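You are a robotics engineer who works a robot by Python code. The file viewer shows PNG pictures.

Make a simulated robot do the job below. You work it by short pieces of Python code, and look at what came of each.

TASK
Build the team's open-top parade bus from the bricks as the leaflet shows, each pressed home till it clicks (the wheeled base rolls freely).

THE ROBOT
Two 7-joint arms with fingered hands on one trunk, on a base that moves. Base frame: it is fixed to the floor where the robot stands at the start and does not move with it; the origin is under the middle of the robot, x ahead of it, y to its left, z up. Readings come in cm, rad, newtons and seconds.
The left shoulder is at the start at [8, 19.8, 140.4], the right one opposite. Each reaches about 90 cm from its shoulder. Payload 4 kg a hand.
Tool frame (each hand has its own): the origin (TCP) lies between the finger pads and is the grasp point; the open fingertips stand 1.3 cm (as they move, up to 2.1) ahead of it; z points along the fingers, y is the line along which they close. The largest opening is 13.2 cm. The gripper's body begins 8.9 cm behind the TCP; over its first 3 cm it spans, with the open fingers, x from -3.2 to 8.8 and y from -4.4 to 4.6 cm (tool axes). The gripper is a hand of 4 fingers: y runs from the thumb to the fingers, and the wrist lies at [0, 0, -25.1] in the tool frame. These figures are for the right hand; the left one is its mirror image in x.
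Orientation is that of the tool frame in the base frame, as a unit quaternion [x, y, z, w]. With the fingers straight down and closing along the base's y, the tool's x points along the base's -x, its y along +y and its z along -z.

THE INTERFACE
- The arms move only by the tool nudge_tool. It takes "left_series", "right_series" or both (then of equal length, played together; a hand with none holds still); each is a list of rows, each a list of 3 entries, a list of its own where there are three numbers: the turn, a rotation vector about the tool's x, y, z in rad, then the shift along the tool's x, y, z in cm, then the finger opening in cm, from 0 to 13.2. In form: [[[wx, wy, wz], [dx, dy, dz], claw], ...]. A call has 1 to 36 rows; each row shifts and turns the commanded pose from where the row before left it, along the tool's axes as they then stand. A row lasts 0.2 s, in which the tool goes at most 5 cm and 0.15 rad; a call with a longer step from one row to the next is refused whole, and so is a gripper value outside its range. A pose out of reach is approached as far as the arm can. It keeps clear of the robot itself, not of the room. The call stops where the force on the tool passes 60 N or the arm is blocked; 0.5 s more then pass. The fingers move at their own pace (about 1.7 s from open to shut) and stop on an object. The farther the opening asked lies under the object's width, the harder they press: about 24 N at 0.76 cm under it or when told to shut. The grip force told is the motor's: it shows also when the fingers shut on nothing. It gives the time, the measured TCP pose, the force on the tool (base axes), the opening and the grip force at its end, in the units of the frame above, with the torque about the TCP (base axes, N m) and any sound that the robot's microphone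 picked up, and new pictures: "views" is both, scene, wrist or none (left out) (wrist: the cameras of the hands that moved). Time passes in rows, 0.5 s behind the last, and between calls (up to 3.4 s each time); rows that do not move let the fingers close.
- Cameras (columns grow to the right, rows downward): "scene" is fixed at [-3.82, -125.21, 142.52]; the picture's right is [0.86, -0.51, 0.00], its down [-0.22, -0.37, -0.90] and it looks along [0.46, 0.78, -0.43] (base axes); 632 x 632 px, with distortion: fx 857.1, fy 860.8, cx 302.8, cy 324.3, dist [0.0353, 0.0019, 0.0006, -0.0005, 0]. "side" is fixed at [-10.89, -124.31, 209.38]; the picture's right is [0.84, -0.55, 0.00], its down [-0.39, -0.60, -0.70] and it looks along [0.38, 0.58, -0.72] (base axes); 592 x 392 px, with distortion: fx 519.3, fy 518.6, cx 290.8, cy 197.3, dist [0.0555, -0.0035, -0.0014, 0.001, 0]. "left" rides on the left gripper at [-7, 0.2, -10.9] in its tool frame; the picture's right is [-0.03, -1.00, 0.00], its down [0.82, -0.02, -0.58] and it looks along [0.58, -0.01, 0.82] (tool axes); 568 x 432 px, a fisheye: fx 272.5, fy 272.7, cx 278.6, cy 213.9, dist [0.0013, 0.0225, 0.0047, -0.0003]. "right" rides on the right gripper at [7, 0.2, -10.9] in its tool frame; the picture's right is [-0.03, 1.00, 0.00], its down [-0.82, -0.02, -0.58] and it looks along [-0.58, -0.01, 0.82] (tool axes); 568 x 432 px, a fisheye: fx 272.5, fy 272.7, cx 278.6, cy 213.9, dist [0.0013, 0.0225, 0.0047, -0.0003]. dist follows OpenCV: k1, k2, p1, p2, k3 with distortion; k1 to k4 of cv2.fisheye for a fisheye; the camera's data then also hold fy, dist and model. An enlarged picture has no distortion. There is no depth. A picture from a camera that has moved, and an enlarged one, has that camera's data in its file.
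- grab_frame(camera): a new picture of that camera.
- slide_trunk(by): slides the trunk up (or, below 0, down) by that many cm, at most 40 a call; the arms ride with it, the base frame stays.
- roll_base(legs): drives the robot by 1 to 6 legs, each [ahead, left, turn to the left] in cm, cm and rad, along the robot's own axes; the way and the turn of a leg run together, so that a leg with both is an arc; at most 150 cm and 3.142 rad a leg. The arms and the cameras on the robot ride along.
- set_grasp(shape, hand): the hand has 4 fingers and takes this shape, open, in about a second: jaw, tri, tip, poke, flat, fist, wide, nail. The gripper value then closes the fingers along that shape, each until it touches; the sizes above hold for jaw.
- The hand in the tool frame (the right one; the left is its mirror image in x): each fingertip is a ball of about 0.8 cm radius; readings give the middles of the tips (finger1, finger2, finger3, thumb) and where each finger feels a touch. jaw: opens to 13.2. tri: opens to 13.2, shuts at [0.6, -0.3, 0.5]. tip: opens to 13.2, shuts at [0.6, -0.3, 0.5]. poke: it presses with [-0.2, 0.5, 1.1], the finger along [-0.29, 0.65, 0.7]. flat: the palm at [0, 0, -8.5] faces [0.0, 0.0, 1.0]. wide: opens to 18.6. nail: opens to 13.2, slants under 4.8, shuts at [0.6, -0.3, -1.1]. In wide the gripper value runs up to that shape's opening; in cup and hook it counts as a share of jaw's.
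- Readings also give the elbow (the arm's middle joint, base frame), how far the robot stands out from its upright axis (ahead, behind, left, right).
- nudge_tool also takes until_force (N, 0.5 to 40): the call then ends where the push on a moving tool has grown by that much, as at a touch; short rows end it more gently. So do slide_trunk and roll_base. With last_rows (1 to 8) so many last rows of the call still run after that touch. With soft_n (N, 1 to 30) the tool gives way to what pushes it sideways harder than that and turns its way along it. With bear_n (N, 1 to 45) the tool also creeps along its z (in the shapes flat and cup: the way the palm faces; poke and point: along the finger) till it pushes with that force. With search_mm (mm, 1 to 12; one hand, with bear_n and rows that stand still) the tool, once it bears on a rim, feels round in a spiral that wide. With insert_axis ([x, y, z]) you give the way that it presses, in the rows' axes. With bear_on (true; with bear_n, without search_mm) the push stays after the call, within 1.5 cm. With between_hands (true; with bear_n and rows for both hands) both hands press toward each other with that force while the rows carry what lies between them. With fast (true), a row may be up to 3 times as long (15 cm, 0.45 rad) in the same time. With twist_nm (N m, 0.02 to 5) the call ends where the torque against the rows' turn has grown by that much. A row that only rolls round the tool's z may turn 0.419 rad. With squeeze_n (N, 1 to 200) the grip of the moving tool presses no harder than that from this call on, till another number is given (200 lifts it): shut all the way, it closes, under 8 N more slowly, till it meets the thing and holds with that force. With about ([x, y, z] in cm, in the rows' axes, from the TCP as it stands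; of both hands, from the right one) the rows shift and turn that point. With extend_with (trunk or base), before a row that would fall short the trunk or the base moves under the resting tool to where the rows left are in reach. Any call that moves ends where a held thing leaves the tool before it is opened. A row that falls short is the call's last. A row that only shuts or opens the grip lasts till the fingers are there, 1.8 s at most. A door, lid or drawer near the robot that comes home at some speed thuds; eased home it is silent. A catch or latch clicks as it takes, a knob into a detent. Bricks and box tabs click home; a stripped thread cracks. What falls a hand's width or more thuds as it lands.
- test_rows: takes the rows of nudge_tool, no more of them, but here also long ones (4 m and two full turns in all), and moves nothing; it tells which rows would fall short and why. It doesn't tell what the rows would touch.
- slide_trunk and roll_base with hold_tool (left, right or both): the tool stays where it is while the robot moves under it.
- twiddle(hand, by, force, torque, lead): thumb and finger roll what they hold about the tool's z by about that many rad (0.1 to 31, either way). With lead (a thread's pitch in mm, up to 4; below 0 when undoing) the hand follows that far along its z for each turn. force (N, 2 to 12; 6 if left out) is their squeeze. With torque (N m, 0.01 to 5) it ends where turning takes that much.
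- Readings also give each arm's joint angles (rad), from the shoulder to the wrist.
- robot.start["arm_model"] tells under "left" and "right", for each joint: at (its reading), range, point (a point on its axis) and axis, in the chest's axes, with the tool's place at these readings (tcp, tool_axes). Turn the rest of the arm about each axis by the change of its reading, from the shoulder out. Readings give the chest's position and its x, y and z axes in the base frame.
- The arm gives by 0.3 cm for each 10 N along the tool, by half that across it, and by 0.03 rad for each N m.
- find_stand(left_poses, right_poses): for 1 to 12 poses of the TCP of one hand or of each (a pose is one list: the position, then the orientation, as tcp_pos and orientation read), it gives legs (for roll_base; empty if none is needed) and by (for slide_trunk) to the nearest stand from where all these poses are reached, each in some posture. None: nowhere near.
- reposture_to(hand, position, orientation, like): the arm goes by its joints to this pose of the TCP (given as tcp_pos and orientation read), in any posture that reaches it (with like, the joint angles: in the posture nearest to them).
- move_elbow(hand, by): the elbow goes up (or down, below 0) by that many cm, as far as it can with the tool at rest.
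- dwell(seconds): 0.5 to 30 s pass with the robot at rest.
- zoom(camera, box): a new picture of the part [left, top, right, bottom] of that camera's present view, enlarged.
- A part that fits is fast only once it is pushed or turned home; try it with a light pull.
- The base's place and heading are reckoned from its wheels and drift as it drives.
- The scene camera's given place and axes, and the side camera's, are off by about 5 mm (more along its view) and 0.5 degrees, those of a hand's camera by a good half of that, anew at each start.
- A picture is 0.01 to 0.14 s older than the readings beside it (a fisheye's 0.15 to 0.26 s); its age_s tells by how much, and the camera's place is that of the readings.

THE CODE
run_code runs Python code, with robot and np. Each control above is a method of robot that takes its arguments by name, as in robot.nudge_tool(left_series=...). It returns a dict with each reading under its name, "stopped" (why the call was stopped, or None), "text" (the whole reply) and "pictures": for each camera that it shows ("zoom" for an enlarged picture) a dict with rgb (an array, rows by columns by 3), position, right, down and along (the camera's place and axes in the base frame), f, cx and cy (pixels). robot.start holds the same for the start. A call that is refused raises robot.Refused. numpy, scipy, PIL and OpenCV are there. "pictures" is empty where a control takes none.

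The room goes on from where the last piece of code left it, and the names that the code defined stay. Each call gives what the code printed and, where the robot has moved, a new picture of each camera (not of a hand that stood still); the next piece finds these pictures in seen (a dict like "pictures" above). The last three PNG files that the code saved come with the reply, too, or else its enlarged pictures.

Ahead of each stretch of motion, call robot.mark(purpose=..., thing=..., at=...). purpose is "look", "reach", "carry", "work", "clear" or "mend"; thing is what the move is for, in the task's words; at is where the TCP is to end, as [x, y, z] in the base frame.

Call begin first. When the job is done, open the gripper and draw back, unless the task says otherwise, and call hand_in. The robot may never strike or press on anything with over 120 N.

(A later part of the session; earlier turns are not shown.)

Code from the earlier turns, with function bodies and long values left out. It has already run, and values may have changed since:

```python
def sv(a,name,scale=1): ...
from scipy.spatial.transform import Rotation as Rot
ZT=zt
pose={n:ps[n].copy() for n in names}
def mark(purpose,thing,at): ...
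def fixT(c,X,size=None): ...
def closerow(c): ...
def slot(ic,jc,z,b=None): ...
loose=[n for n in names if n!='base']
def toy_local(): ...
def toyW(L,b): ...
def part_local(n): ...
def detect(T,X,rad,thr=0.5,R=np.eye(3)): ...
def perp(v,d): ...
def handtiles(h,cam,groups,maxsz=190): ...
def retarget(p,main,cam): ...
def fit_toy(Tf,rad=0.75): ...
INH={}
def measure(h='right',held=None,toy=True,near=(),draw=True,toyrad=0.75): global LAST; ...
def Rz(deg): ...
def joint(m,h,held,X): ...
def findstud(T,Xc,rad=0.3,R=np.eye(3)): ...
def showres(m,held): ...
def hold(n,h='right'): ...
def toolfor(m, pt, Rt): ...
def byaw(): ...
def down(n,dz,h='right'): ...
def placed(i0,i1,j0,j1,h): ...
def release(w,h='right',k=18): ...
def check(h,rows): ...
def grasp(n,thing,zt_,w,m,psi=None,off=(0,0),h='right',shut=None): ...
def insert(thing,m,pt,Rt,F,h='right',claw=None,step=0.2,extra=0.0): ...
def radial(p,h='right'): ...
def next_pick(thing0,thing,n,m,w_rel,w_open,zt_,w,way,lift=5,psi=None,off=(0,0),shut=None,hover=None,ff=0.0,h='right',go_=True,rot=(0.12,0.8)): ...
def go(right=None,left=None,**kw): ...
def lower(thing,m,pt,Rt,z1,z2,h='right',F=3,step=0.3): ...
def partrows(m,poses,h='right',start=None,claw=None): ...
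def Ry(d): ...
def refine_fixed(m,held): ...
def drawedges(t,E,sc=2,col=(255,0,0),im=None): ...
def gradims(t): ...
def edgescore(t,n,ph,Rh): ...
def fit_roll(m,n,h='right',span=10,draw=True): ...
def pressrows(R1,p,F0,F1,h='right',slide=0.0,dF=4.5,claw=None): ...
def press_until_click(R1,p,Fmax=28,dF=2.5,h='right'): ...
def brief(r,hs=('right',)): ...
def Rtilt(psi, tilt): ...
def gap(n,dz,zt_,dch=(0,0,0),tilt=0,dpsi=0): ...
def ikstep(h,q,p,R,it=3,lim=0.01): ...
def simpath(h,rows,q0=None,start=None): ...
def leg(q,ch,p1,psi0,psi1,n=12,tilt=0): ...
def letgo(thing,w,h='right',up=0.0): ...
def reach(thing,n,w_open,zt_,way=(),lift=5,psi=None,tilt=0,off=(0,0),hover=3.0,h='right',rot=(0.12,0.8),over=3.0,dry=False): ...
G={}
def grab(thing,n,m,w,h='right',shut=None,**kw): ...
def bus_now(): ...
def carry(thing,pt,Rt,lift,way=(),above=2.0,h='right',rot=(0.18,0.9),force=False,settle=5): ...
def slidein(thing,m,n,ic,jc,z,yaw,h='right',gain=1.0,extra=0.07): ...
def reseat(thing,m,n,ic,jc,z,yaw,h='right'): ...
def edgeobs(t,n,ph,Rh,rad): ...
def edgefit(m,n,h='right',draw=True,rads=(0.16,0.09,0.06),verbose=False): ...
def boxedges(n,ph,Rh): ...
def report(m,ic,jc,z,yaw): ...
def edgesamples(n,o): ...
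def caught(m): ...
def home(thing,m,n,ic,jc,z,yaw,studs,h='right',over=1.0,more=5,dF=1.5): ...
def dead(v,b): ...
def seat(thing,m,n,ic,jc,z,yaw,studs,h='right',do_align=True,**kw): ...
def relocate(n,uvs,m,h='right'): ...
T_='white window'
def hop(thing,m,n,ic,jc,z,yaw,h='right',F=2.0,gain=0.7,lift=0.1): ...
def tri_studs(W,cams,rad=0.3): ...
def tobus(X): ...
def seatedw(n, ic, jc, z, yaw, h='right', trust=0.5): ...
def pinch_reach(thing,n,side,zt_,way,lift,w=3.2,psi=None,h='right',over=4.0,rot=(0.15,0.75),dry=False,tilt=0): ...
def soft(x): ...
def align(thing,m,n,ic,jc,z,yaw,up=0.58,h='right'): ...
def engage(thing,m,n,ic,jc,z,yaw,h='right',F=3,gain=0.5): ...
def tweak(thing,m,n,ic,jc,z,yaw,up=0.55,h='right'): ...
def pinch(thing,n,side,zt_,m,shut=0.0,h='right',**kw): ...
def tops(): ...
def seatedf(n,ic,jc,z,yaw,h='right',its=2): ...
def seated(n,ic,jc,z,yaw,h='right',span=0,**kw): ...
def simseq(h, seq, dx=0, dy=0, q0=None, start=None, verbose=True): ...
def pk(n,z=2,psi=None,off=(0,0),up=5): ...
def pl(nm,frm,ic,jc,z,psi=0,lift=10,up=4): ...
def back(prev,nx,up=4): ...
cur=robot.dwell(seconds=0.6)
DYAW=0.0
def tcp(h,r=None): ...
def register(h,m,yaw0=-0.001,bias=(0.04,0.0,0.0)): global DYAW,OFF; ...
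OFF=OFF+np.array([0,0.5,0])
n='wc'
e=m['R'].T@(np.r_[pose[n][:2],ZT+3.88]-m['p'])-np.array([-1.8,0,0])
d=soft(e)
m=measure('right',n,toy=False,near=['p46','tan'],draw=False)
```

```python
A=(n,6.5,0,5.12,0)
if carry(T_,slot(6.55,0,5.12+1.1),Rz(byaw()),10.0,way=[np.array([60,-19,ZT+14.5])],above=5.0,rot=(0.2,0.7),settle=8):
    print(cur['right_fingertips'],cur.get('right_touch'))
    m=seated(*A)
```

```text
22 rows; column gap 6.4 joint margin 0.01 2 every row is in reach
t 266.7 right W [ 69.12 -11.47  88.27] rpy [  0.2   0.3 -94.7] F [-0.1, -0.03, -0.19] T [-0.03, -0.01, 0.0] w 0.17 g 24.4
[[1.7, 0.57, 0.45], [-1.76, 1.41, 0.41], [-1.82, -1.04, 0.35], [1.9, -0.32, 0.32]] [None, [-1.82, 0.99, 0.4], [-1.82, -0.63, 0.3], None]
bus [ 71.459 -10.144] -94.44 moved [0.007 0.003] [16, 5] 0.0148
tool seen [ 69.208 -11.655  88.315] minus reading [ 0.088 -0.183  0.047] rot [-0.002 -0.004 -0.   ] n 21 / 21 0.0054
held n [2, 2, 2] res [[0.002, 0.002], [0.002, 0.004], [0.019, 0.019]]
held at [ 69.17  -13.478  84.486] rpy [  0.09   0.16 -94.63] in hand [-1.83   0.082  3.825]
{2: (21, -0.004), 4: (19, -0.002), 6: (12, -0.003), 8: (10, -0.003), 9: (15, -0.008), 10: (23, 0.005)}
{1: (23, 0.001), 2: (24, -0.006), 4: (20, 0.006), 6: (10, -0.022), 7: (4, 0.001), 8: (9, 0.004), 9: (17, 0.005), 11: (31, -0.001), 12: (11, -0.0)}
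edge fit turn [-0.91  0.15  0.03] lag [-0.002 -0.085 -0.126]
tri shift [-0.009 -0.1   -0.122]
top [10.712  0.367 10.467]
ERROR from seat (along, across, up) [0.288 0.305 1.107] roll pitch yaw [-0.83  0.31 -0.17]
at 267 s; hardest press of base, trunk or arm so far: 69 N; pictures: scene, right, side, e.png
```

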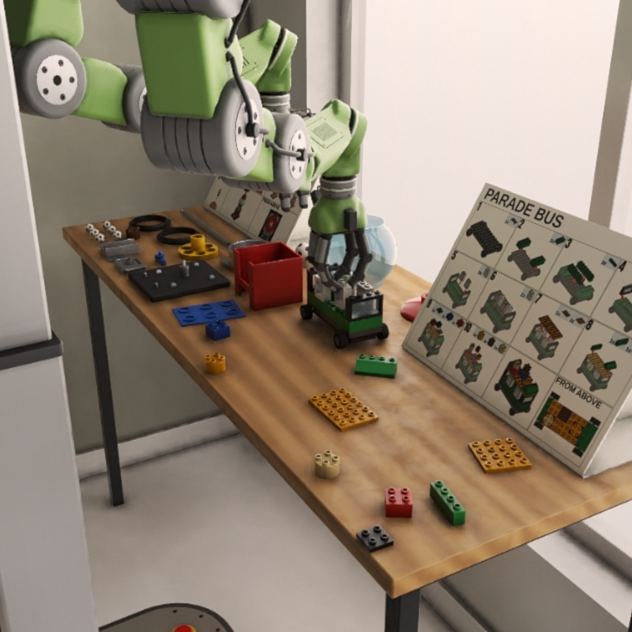

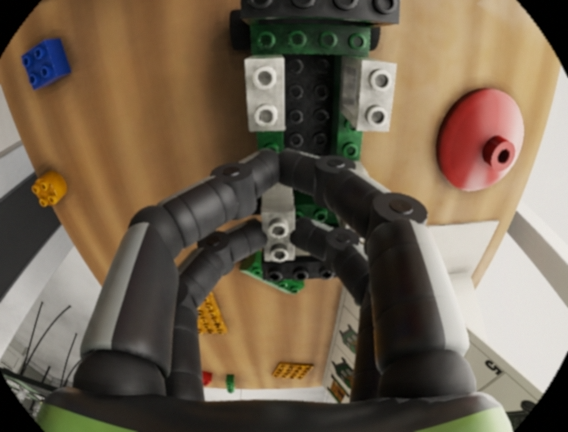

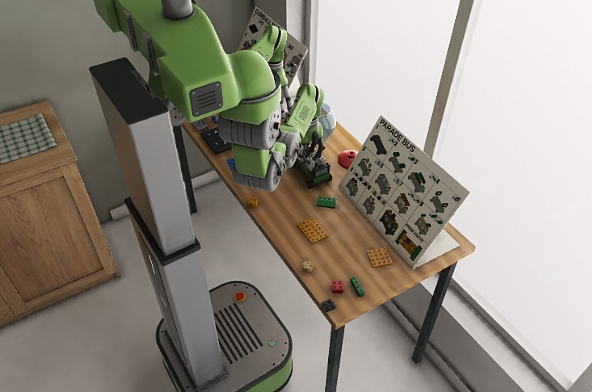

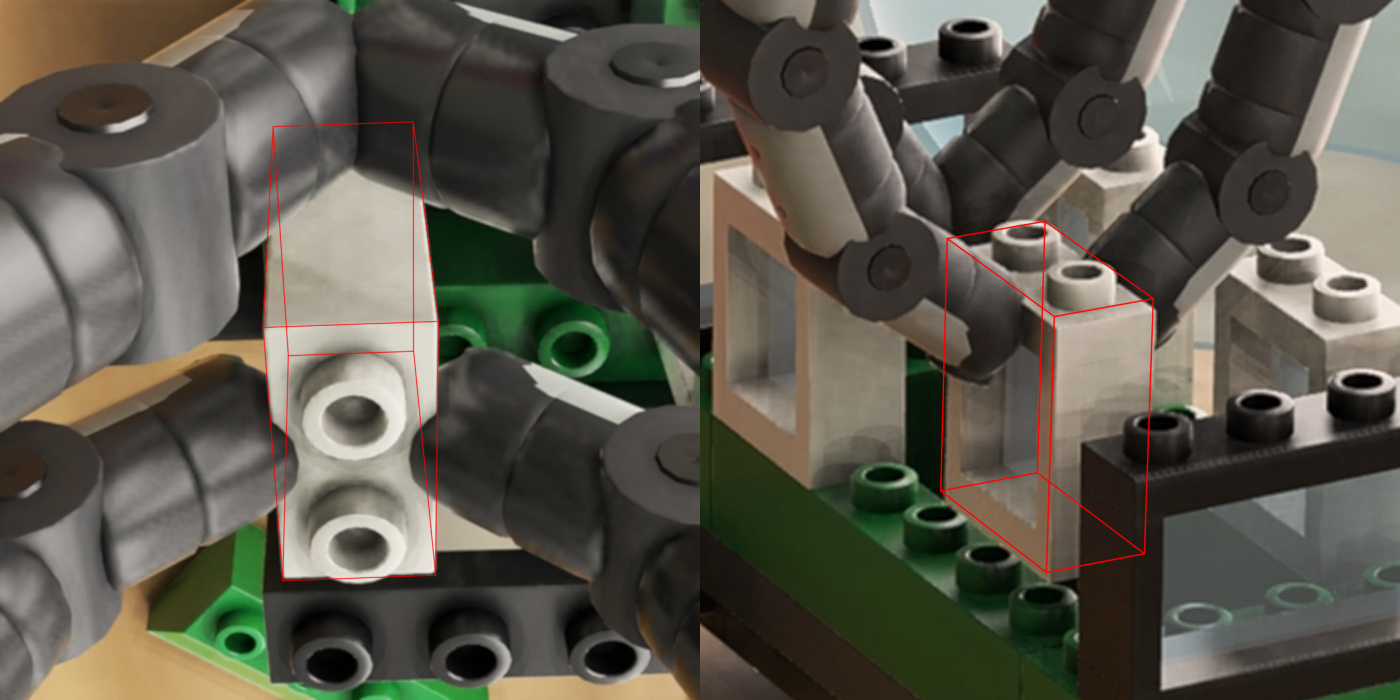

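```python
def caught(m): 
    m['caught']=bool(np.hypot(*m['err'][:2])<0.075 and m['err'][2]<0.37 and np.abs(m['rpy']).max()<2.2); print('CAUGHT' if m['caught'] else 'NOT CAUGHT'); return m
m=seat(T_,m,*A,2,over=1.5,more=4)
```

```text
t 268.2 right W [ 68.85 -11.12  87.91] rpy [  0.9   0.4 -94.7] F [0.08, -0.12, -0.16] T [-0.06, -0.03, -0.02] w 0.17 g 23.6
bus [ 71.455 -10.144] -94.43 moved [-0.004 -0.   ] [13, 7] 0.0154
tool seen [ 68.819 -11.376  87.872] minus reading [-0.031 -0.254 -0.036] rot [-0.002 -0.002 -0.001] n 21 / 23 0.0062
held n [2, 2, 2] res [[0.003, 0.003], [0.01, 0.009], [0.025, 0.026]]
held at [ 68.753 -13.18   84.042] rpy [ -0.25   0.37 -94.6 ] in hand [-1.824  0.015  3.82 ]
{2: (19, -0.009), 4: (19, 0.003), 5: (1, -0.03), 6: (12, 0.0), 8: (11, -0.002), 9: (13, -0.015), 10: (26, 0.005)}
{1: (26, 0.0), 2: (19, -0.007), 4: (21, 0.005), 6: (8, -0.011), 7: (7, 0.009), 8: (8, 0.022), 9: (14, 0.001), 11: (31, 0.003), 12: (15, -0.009)}
edge fit turn [ 0.26 -0.01  0.02] lag [ 0.    -0.004 -0.057]
tri shift [-0.004 -0.04  -0.05 ]
top [10.463 -0.044 10.02 ]
ERROR from seat (along, across, up) [ 0.036 -0.043  0.66 ] roll pitch yaw [ 0.01  0.36 -0.15]
asked [-0.198  0.218 -0.369] [0.577 0.    0.   ] got [-0.332  0.278 -0.447]
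t 269.5 right W [ 68.74 -11.05  87.5 ] rpy [  1.    0.4 -94.7] F [0.89, -0.18, 3.06] T [-0.05, -0.06, 0.04] w 0.18 g 23.9
bus [ 71.46  -10.099] -94.47 moved [0.005 0.046] [13, 7] 0.0134
tool seen [ 68.744 -11.296  87.461] minus reading [ 0.005 -0.243 -0.037] rot [-0.002 -0.003 -0.   ] n 20 / 22 0.0062
held n [2, 2, 2] res [[0.001, 0.001], [0.005, 0.009], [0.019, 0.012]]
held at [ 68.683 -13.119  83.678] rpy [  0.15   0.16 -94.59] in hand [-1.838  0.013  3.776]
{2: (19, -0.002), 4: (19, -0.003), 6: (12, -0.003), 8: (11, -0.005), 9: (13, -0.008), 10: (28, 0.002)}
{1: (26, -0.0), 2: (17, 0.004), 4: (21, 0.004), 6: (8, -0.006), 7: (7, 0.002), 8: (9, -0.012), 9: (14, -0.002), 11: (23, 0.004), 12: (10, 0.0)}
edge fit turn [ 1.91  0.6  -0.08] lag [-0.001 -0.1   -0.12 ]
tri shift [-0.005 -0.103 -0.121]
top [10.436 -0.146  9.661]
ERROR from seat (along, across, up) [-0.02   0.007  0.304] roll pitch yaw [ 2.06  0.76 -0.19]
CAUGHT
t 271.0 right W [ 68.75 -11.23  87.23] rpy [  1.1   0.2 -94.6] F [0.56, -0.09, 3.82] T [-0.06, 0.0, 0.0] w 0.18 g 23.7
t 271.7 right W [ 68.75 -11.23  87.23] rpy [  1.1   0.2 -94.6] F [0.48, -0.06, 3.87] T [-0.05, 0.0, -0.03] w 0.18 g 24.7
t 272.4 right W [ 68.77 -11.26  87.18] rpy [  1.1   0.2 -94.6] F [-0.38, -0.02, 4.85] T [-0.1, -0.03, 0.0] w 0.21 g 23.7
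  > heard: click
bus [ 71.447 -10.264] -94.47 moved [-0.013 -0.166] [11, 7] 0.0125
tool seen [ 68.838 -11.451  87.127] minus reading [ 0.068 -0.188 -0.05 ] rot [-0.002 -0.002 -0.002] n 21 / 22 0.0054
held n [2, 2, 2] res [[0.001, 0.001], [0.003, 0.006], [0.012, 0.016]]
held at [ 68.949 -13.301  83.38 ] rpy [  2.12  -0.09 -94.5 ] in hand [-1.842  0.18   3.749]
{2: (21, -0.0), 4: (19, 0.001), 5: (1, -0.016), 6: (12, 0.001), 8: (12, -0.004), 9: (13, -0.008), 10: (25, 0.004)}
{1: (26, 0.002), 2: (24, -0.004), 4: (20, 0.003), 6: (8, -0.013), 7: (6, 0.021), 8: (10, -0.013), 9: (14, -0.002), 11: (26, 0.003), 12: (10, -0.001)}
edge fit turn [-1.88  0.51  0.07] lag [ 0.001 -0.093 -0.097]
tri shift [-0.005 -0.087 -0.1  ]
top [10.414 -0.013  9.358]
ERROR from seat (along, across, up) [-0.016  0.005 -0.002] roll pitch yaw [0.24 0.41 0.04]
CLICK
at 272 s; hardest press of base, trunk or arm so far: 69 N; pictures: scene, right, side, e.png
```

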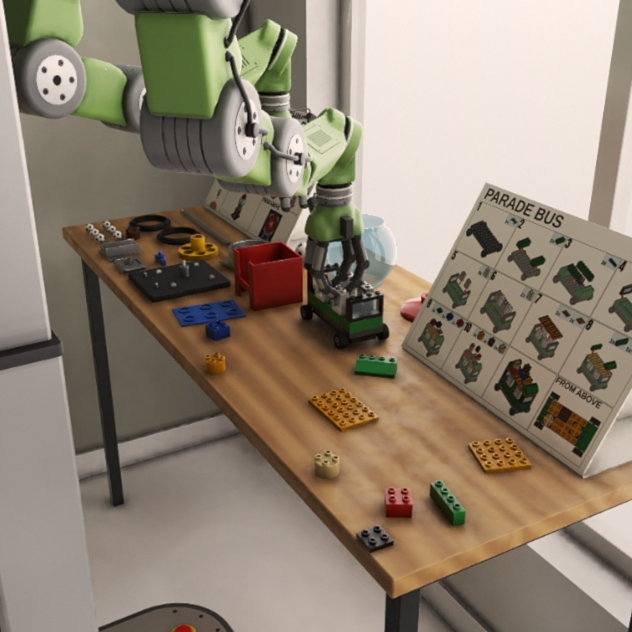

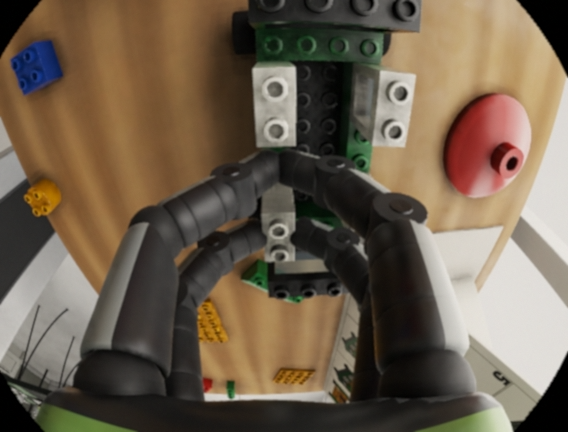

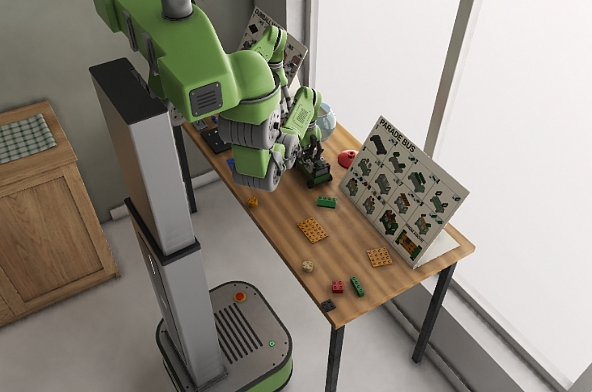

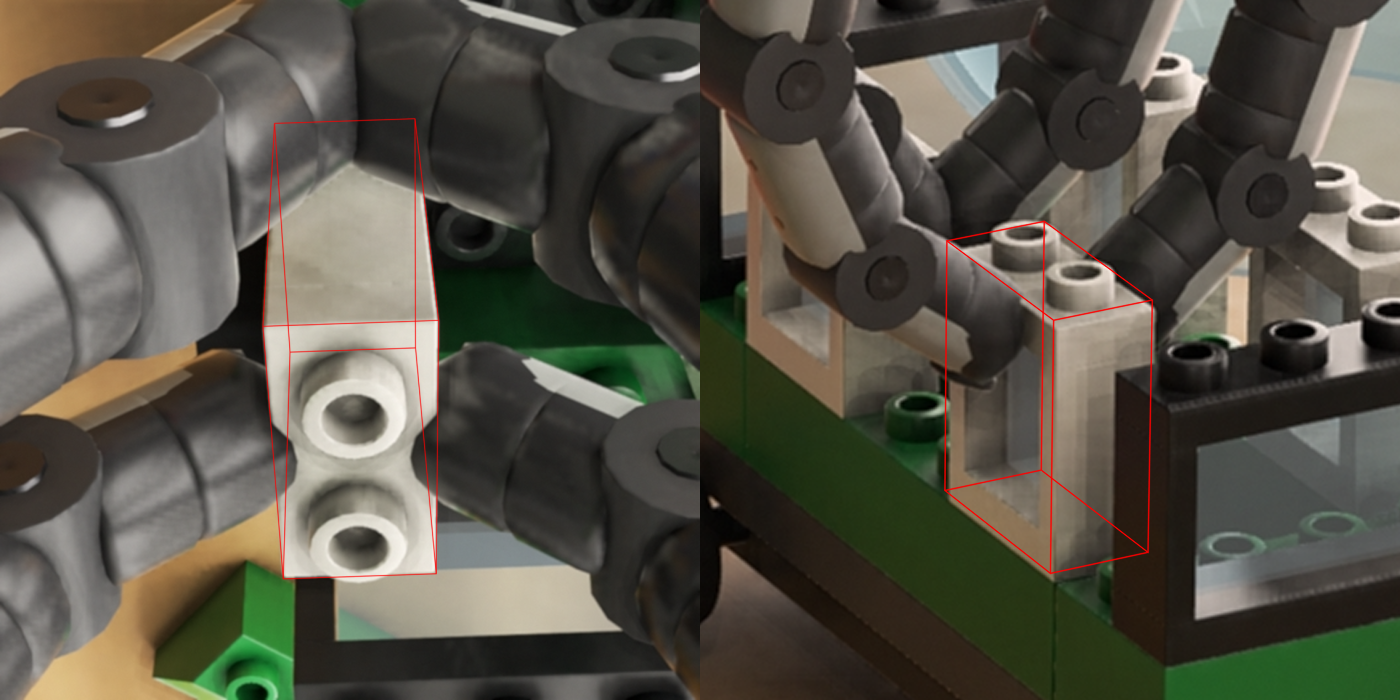

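```python
placed(6,7,0,0,3.84)
letgo(T_,2.4); KR=0.02
n='p46'; T_='orange 4x6 plate'
if reach(T_,n,7.6,1.3,way=[np.array([61,-21,ZT+12])],lift=5,off=(1.8,0),hover=0.9,over=3.5):
    m=measure('right',None,toy=False,near=['p46','tan','slope'],draw=False); bus_now(); print(tops())
    print(m['R'].T@(G['right'][0]-m['p']), Rot.from_matrix(G['right'][1].T@m['R']).as_rotvec(degrees=True), cur['right_fingertips'])
    sv(fixT('scene',m['p']-[0,0,1],120)['rgb'],'a.png',1.4)
```

```text
t 273.7 right W [ 68.75 -11.08  87.06] rpy [  0.9   0.1 -94.7] F [-0.1, -0.1, 0.2] T [0.0, 0.0, -0.04] w 2.5 g 0.1
15 rows; column gap 6.0 joint margin 0.36 2 every row is in reach
t 276.8 right W [ 55.77 -35.77  80.59] rpy [  0.    0.  -91.7] F [0.4, 0.39, -0.1] T [0.03, 0.02, 0.04] w 7.55 g 0.0
[-0.276, -0.761, 1.004, 1.236, 0.555, -1.78, 0.853] gap 6.0
tool seen [ 55.877 -36.046  80.527] minus reading [ 0.108 -0.278 -0.061] rot [ 0.002 -0.002 -0.   ] n 28 / 28 0.0018
bus [ 71.432 -10.25 ] -94.51 [3, 14] 0.022
{(0, 0): [None, [-0.05, 0.02]], (0, 1): [None, [-0.07, 0.02]], (0, 2): [None, [-0.07, 0.01]], (0, 3): [[-0.1, 0.05], [-0.08, 0.01]], (2, 0): [None, [0.0, 0.03]], (2, 3): [None, [-0.0, -0.01]], (3, 0): [[0.03, 0.03], [0.02, 0.01]], (3, 3): [None, [0.0, -0.03]], (6, 0): [None, [0.01, -0.01]], (6, 3): [None, [0.01, -0.01]], (7, 0): [None, [0.02, -0.01]], (7, 3): [None, [0.01, -0.01]], (9, 0): [None, None], (9, 1): [None, None], (9, 2): [None, None], (9, 3): [[-0.02, 0.03], None]}
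[0.385 0.076 0.968] [-0.094  0.095  0.06 ] [[1.8, 4.47, 0.65], [-1.81, 4.53, 0.63], [-1.82, -4.55, 0.43], [1.85, -4.58, 0.45]]
at 277 s; hardest press of base, trunk or arm so far: 69 N; pictures: scene, right, side, a.png
```

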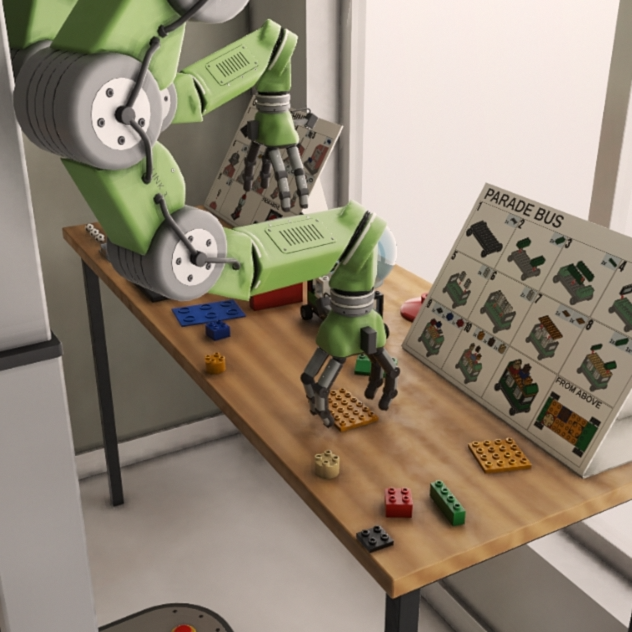

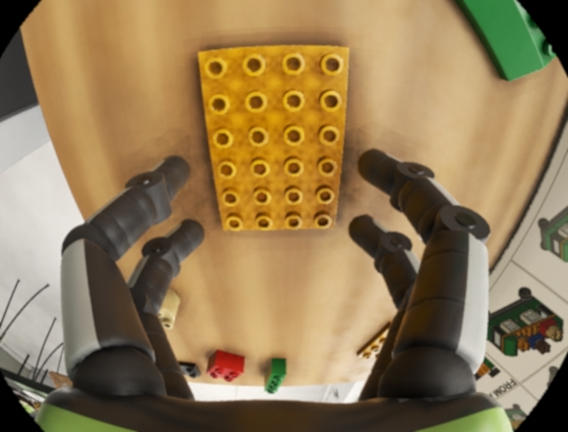

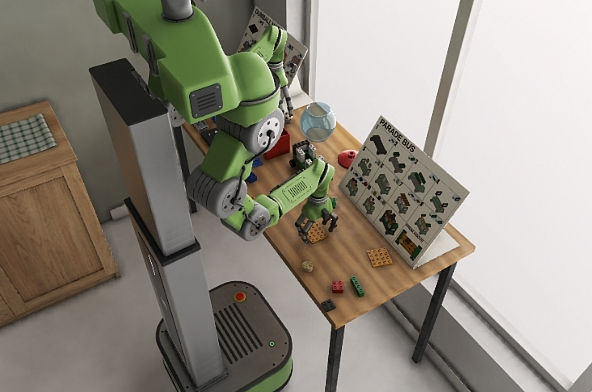

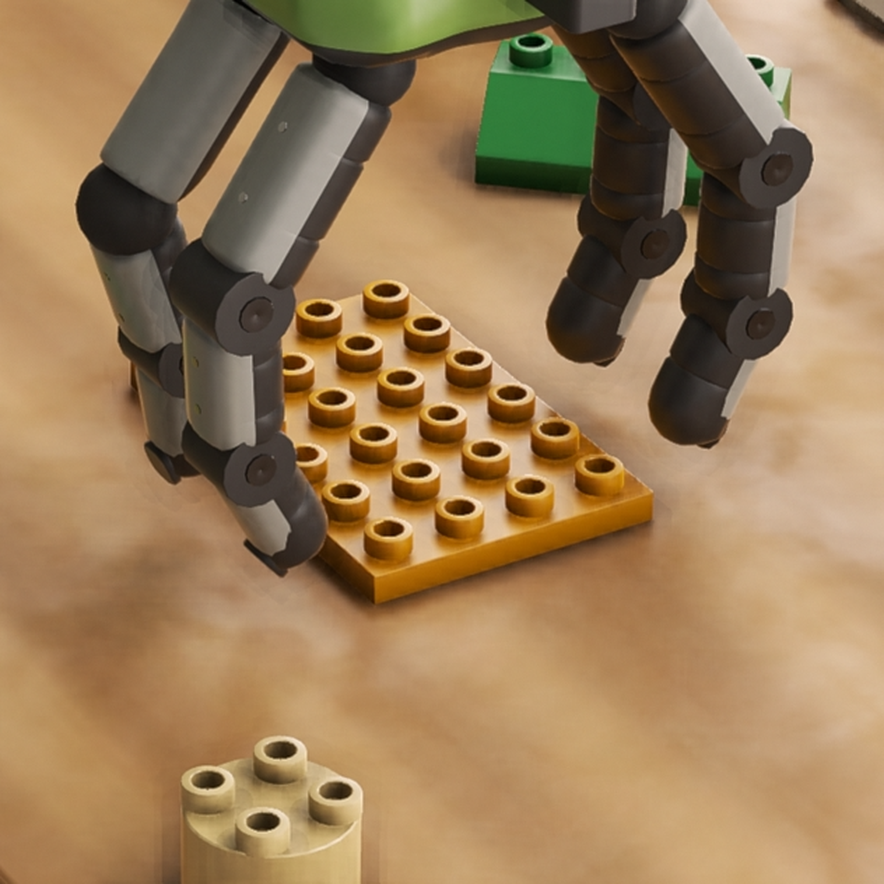

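```python
g=G['right'][0]; mark('reach',T_,g)
rows=[[[0,0,0],[0.2,0.04,0.25],7.5],[[0,0,0],[0.08,0.01,0.3],7.4],[[0,0,0],[0,0,0.2],7.3],[[0,0,0],[0,0,0.15],7.3],[[0,0,0],[0,0,0.12],7.3]]+[[[0,0,0],[0,0,0],7.3]]*3
go(right=rows,until_force=5); print(cur['stopped'],cur['right_fingertips'],cur.get('right_touch'))
m=measure('right',None,toy=False,near=['p46','tan','slope'],draw=False); print(m['R'].T@(g-m['p']))
sv(fixT('scene',m['p']-[0,0,1],120)['rgb'],'a.png',1.4)
```

```text
t 278.6 right W [ 56.03 -35.44  79.57] rpy [ -0.1  -0.1 -91.6] F [-0.12, -1.25, 3.81] T [-0.04, 0.14, 0.05] w 7.2 g 0.0
None [[1.78, 4.51, 0.46], [-1.8, 4.35, 0.53], [-1.75, -4.4, 0.48], [1.8, -4.41, 0.61]] [None, None, [-1.79, -4.53, 1.32], None]
tool seen [ 56.195 -35.692  79.6  ] minus reading [ 0.166 -0.254  0.032] rot [ 0.001 -0.005 -0.003] n 27 / 27 0.0015
[ 0.023 -0.23   0.039]
at 279 s; hardest press of base, trunk or arm so far: 69 N; pictures: scene, right, side, a.png
```

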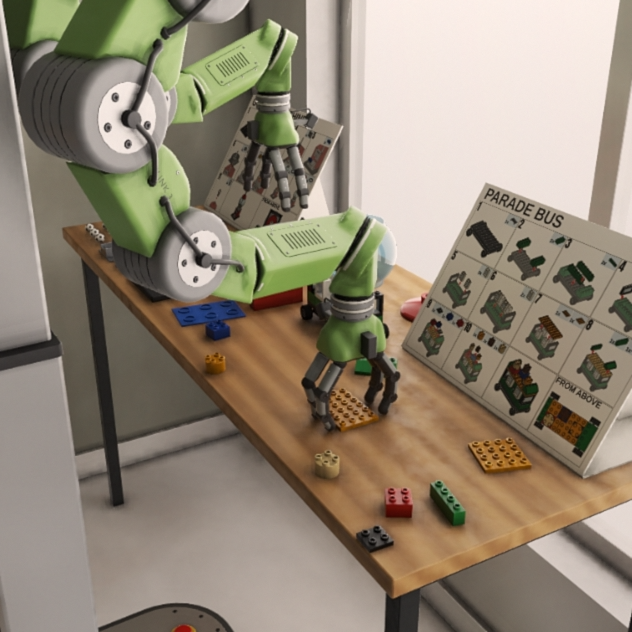

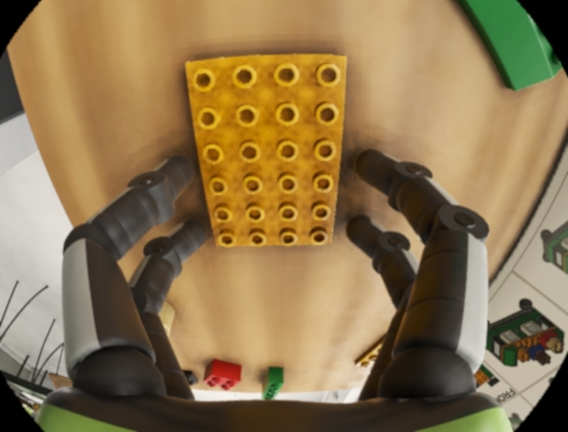

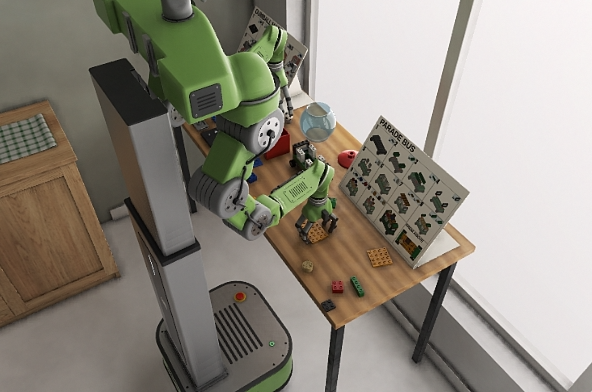

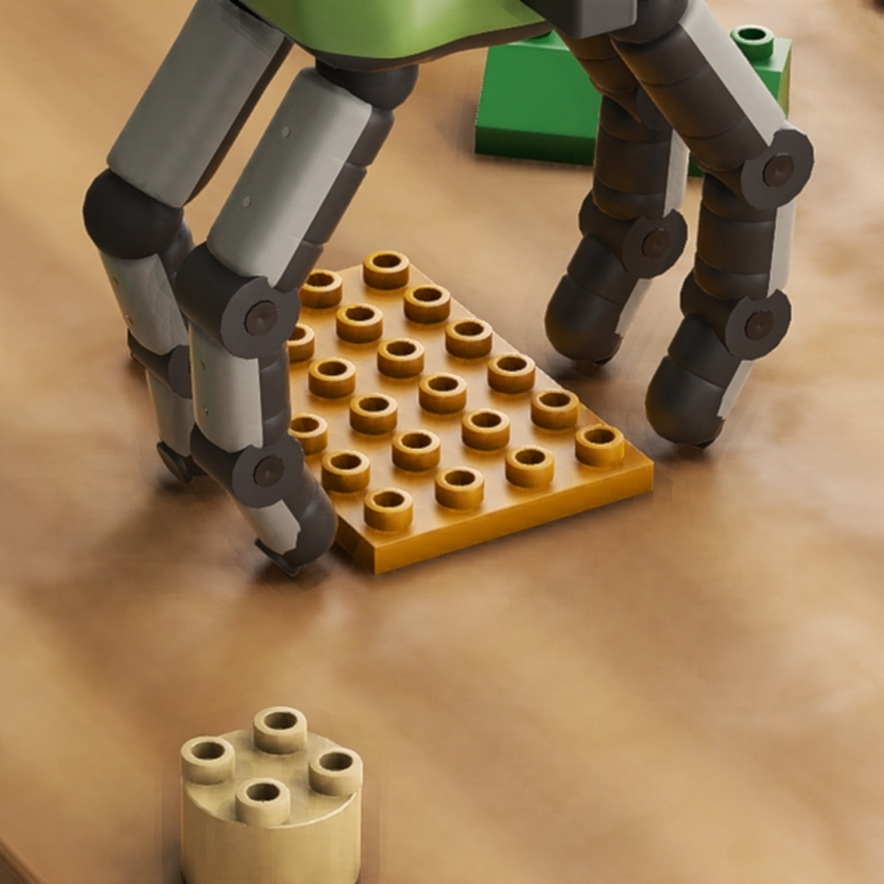

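```python
mark('reach',T_,g)
go(right=[[[0,0,0],[0,-0.1,0],6.9]]+closerow(5.6)*4); print(cur['stopped'],cur['right_fingertips'],cur.get('right_touch'))
INH['right']=(m['R'].T@(np.r_[pose[n][:2],ZT]-m['p'])*[1,0,1],m['R'].T@Rz(np.degrees(pose[n][2]))); loose.remove(n)
m=measure('right',n,toy=False,near=['tan','slope','p44'],draw=False)
sv(fixT('scene',m['p']-[0,0,1],120)['rgb'],'a.png',1.4)
```

```text
t 280.3 right W [ 55.98 -35.4   80.02] rpy [ -0.1  -0.1 -91.6] F [-2.27, 0.15, 13.23] T [-0.03, 0.17, -0.03] w 4.88 g 0.8
None [[1.78, 3.02, 0.46], [-1.78, 3.08, 0.42], [-1.82, -3.25, 0.39], [1.8, -3.25, 0.41]] [[1.88, 3.0, 1.21], [-1.84, 2.93, 1.28], [-1.96, -3.2, 1.25], [1.88, -3.06, 1.04]]
tool seen [ 56.099 -35.643  79.985] minus reading [ 0.12  -0.245 -0.032] rot [-0.     0.    -0.001] n 4 / 4 0.0026
held n [22] res [[0.002, 0.001, 0.003, 0.003, 0.001, 0.001, 0.001, 0.002, 0.003, 0.001, 0.003, 0.005, 0.009, 0.001, 0.002, 0.013, 0.003, 0.001, 0.002, 0.003, 0.001, 0.002]]
held at [ 55.969 -33.866  78.313] rpy [ -0.16  -0.15 -91.43] in hand [ 1.775 -0.176  1.669]
at 280 s; hardest press of base, trunk or arm so far: 69 N; pictures: scene, right, side, a.png
```

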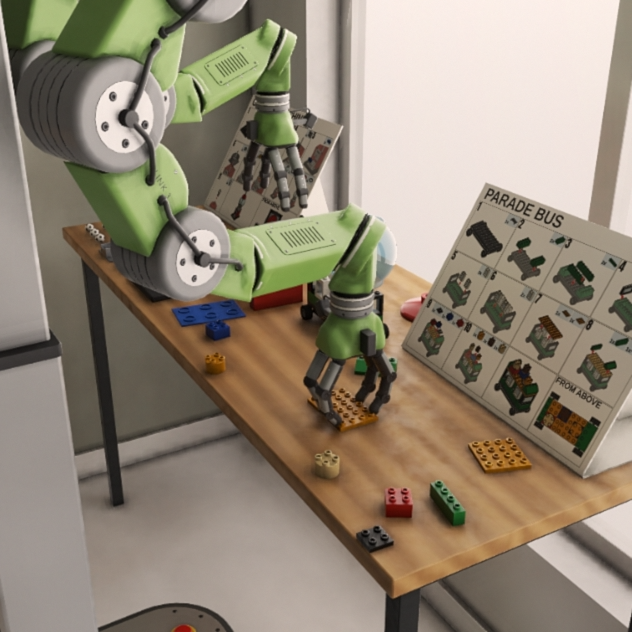

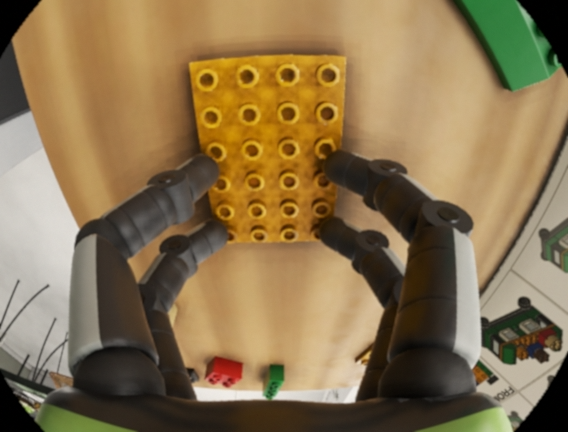

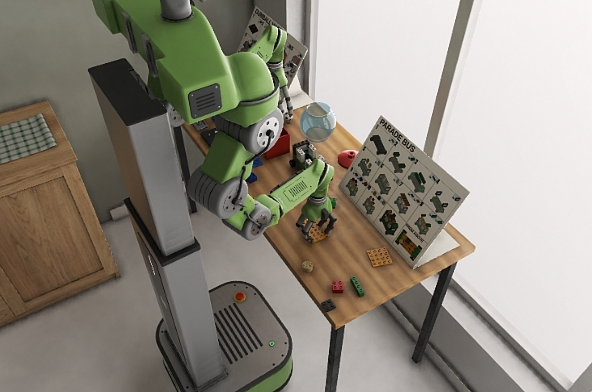

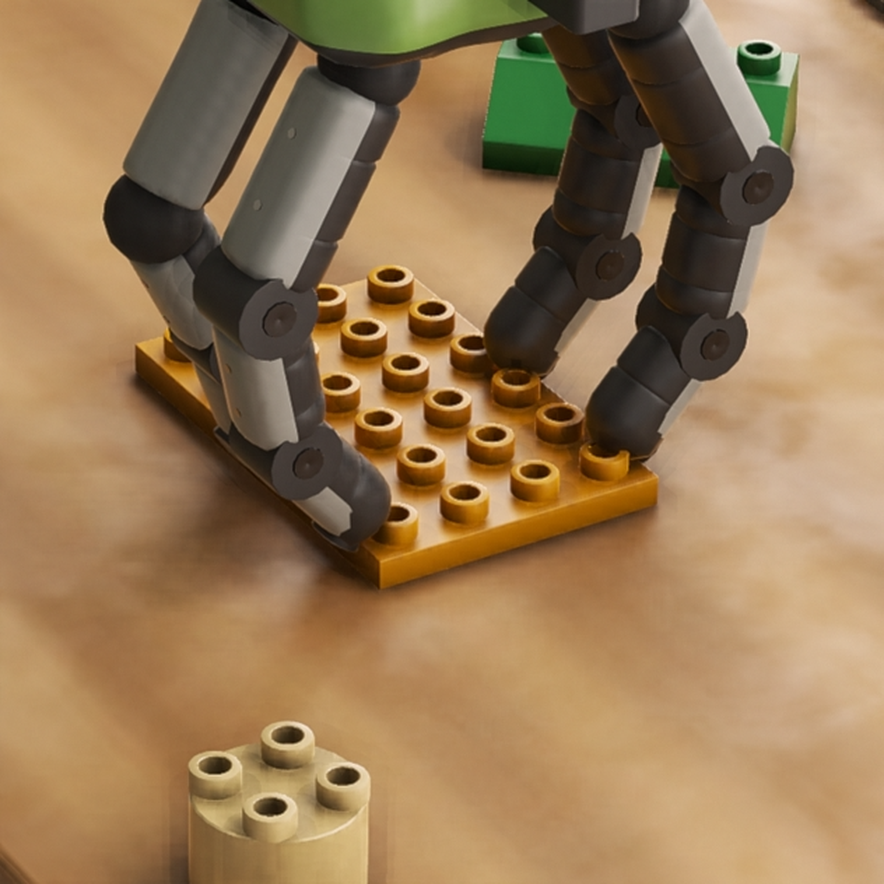

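```python
mark('mend',T_,g)
rows=[[[0,0,0],[0,0,-0.55],5.6],[[0,0,0],[0,0,0],7.0],[[0,0,0],[0,-0.05,0.4],7.0],[[0,0,0],[0,0,0.25],7.0],[[0,0,0],[0,0,0.2],7.0]]+[[[0,0,0],[0,0,0],7.0]]*3
go(right=rows); print(cur['stopped'],cur['right_fingertips'],cur.get('right_touch'))
m=measure('right',n,toy=False,near=['tan','slope','p44'],draw=False)
sv(fixT('scene',m['p']-[0,0,1],120)['rgb'],'a.png',1.4)
```

```text
t 283.2 right W [ 55.94 -35.59  79.68] rpy [  0.1  -0.1 -91.7] F [-2.03, -1.61, 11.05] T [-0.11, 0.17, -0.01] w 6.92 g 0.1
None [[1.78, 4.19, 0.48], [-1.78, 4.12, 0.52], [-1.81, -4.43, 0.56], [1.76, -4.33, 0.54]] [[1.91, 4.44, 1.41], [-1.8, 4.34, 1.42], [-1.79, -4.55, 1.35], None]
tool seen [ 56.001 -35.716  79.584] minus reading [ 0.062 -0.128 -0.093] rot [ 0.001 -0.002 -0.   ] n 4 / 4 0.0029
held n [24] res [[0.002, 0.001, 0.001, 0.003, 0.001, 0.001, 0.001, 0.002, 0.001, 0.001, 0.001, 0.003, 0.001, 0.001, 0.002, 0.001, 0.003, 0.0, 0.001, 0.005, 0.003, 0.0, 0.001, 0.003]]
held at [ 55.954 -33.834  78.279] rpy [ -0.06   0.02 -91.54] in hand [ 1.88  -0.108  1.305]
at 283 s; hardest press of base, trunk or arm so far: 69 N; pictures: scene, right, side, a.png
```

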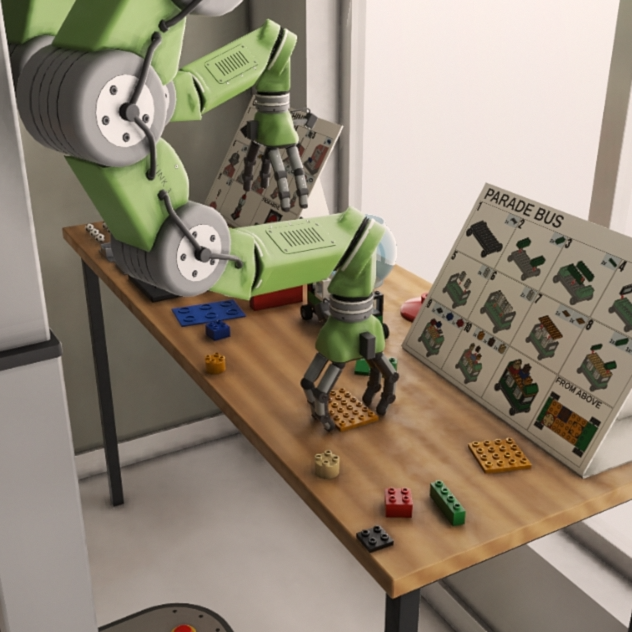

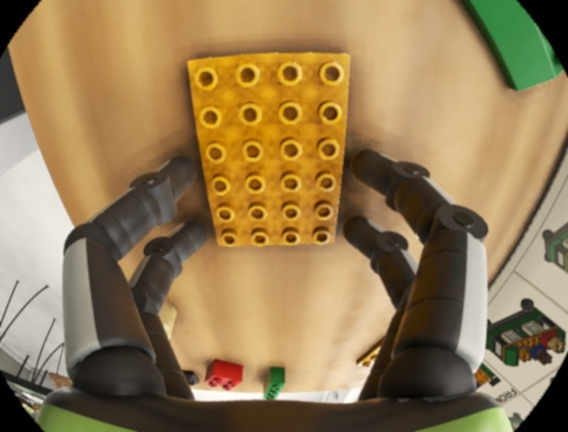

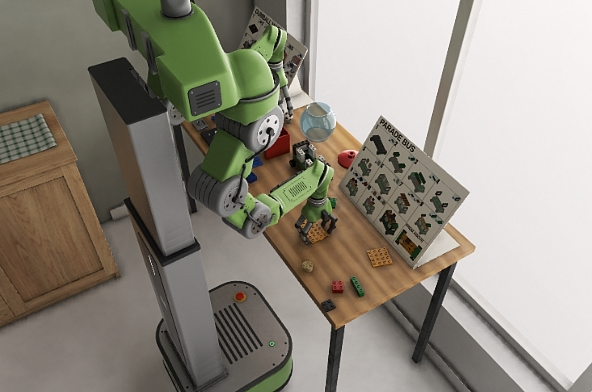

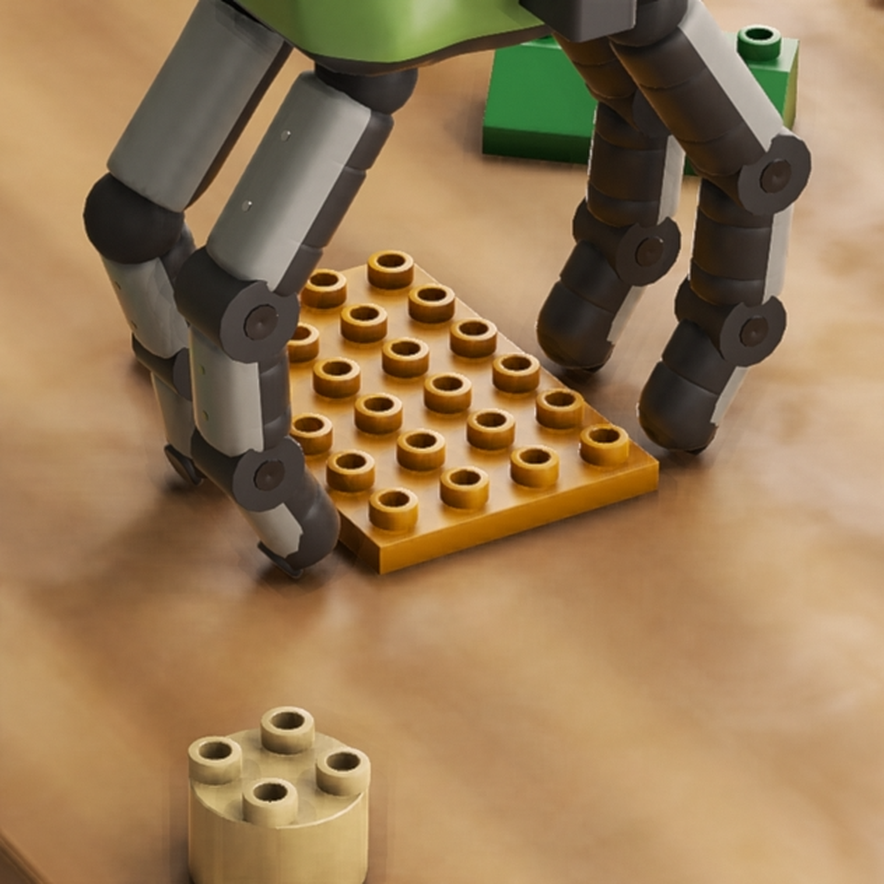

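```python
mark('mend',T_,g)
go(right=closerow(5.6)*4,squeeze_n=6); print(cur['stopped'],cur['right_fingertips'],cur.get('right_touch'))
m=measure('right',n,toy=False,near=['tan','slope','p44'],draw=False)
sv(fixT('scene',m['p']-[0,0,1],120)['rgb'],'a.png',1.4)
```

```text
t 284.5 right W [ 56.09 -35.39  79.62] rpy [  0.4   0.2 -91.6] F [-0.22, -0.98, 10.35] T [-0.03, 0.0, 0.08] w 5.81 g 5.3
None [[1.78, 3.84, 0.43], [-1.81, 3.7, 0.55], [-1.83, -3.81, 0.4], [1.81, -3.57, 0.56]] [[1.79, 3.4, 0.85], [-1.94, 3.2, 0.89], [-1.93, -3.49, 1.11], [1.83, -3.11, 0.78]]
tool seen [ 56.181 -35.663  79.556] minus reading [ 0.092 -0.276 -0.061] rot [-0.002 -0.    -0.001] n 4 / 4 0.0025
held n [24] res [[0.002, 0.001, 0.002, 0.002, 0.001, 0.001, 0.001, 0.003, 0.002, 0.002, 0.002, 0.003, 0.003, 0.0, 0.003, 0.003, 0.003, 0.001, 0.001, 0.004, 0.001, 0.001, 0.002, 0.002]]
held at [ 56.279 -33.825  78.295] rpy [ -0.05   0.04 -92.05] in hand [1.837 0.036 1.266]
at 285 s; hardest press of base, trunk or arm so far: 69 N; pictures: scene, right, side, a.png
```

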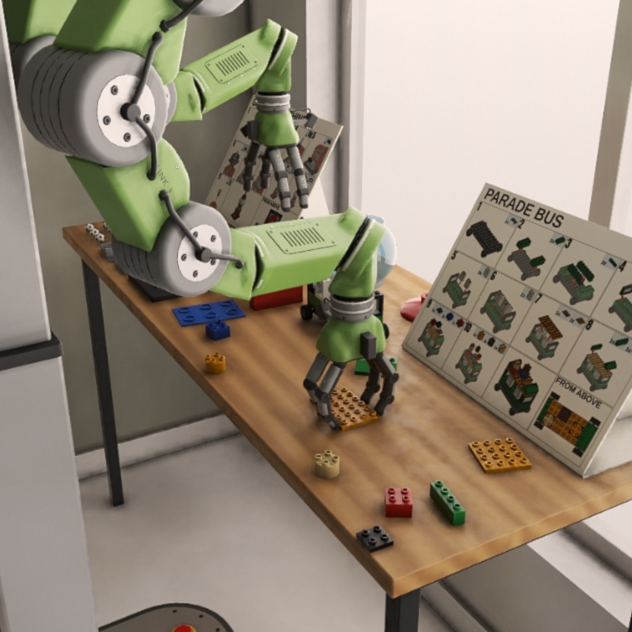

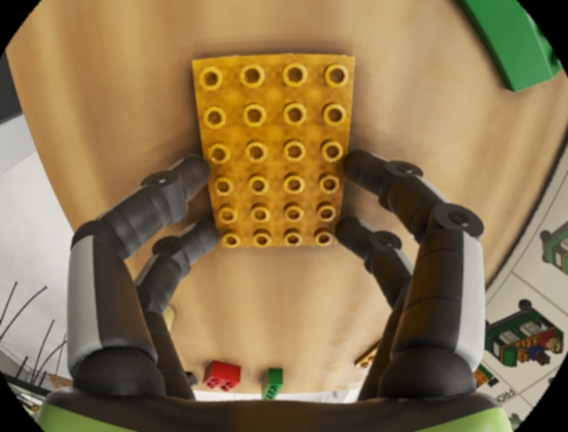

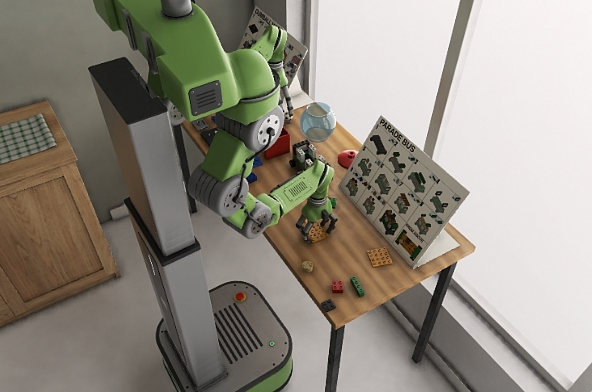

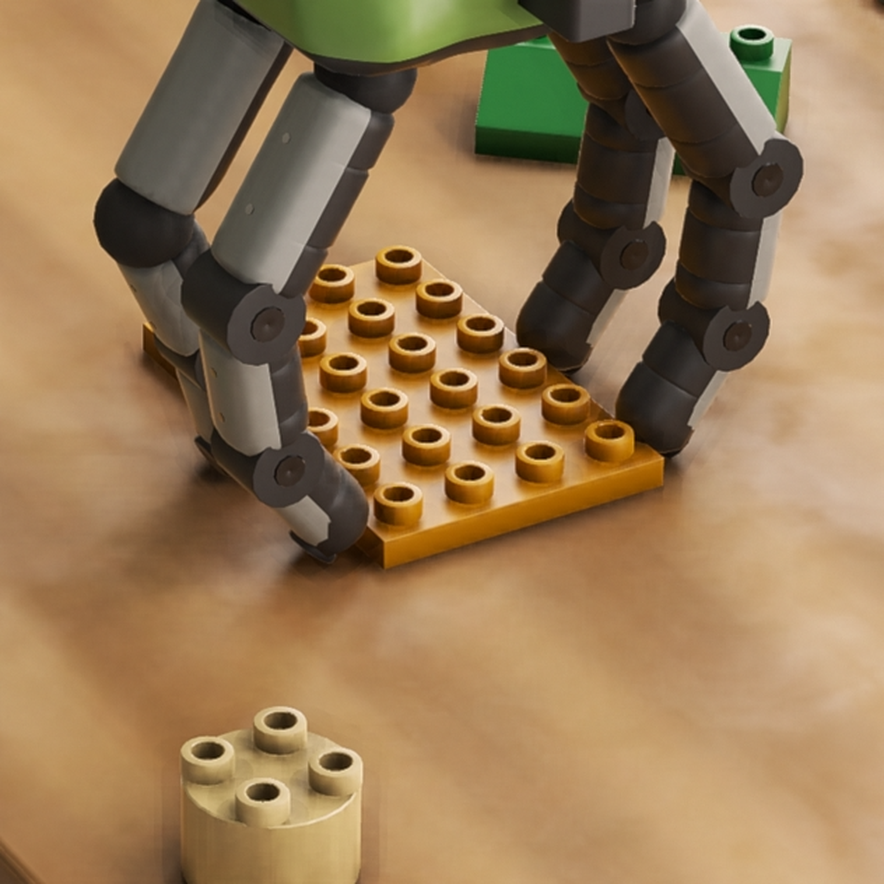

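```python
mark('carry',T_,m['p']+[0,0,1])
go(right=[[[0,0,0],[0,0,-d],5.6] for d in (0.25,0.3,0.4,0.4)]+hold(4)); print(cur['stopped'],cur['right_fingertips'],cur.get('right_touch'))
m=measure('right',n,toy=False,near=['tan','slope','p44'],draw=False)
sv(fixT('scene',m['p']-[0,0,1],120)['rgb'],'a.png',1.4)
```

```text
t 286.1 right W [ 55.87 -35.56  80.48] rpy [  0.1   0.1 -91.8] F [-0.44, 0.05, -0.26] T [0.0, -0.01, 0.02] w 5.5 g 0.0
  > stopped in row 6 (right hand): the held thing left the tool; the commanded pose is now the measured one
stopped in row 6 (right hand): the held thing left the tool; the commanded pose is now the measured one [[1.77, 3.64, 0.53], [-1.77, 3.66, 0.51], [-1.76, -3.64, 0.48], [1.79, -3.62, 0.63]] None
tool seen [ 56.094 -35.76   80.41 ] minus reading [ 0.226 -0.202 -0.068] rot [ 0.    -0.002  0.   ] n 5 / 5 0.0016
held n [24] res [[0.003, 0.0, 0.002, 0.003, 0.0, 0.002, 0.001, 0.002, 0.001, 0.002, 0.001, 0.003, 0.003, 0.001, 0.003, 0.003, 0.003, 0.0, 0.001, 0.004, 0.006, 0.0, 0.003, 0.003]]
held at [ 55.976 -33.997  78.247] rpy [  0.08  -0.05 -92.75] in hand [ 1.755 -0.18   2.166]
at 286 s; hardest press of base, trunk or arm so far: 69 N; pictures: scene, right, side, a.png
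```

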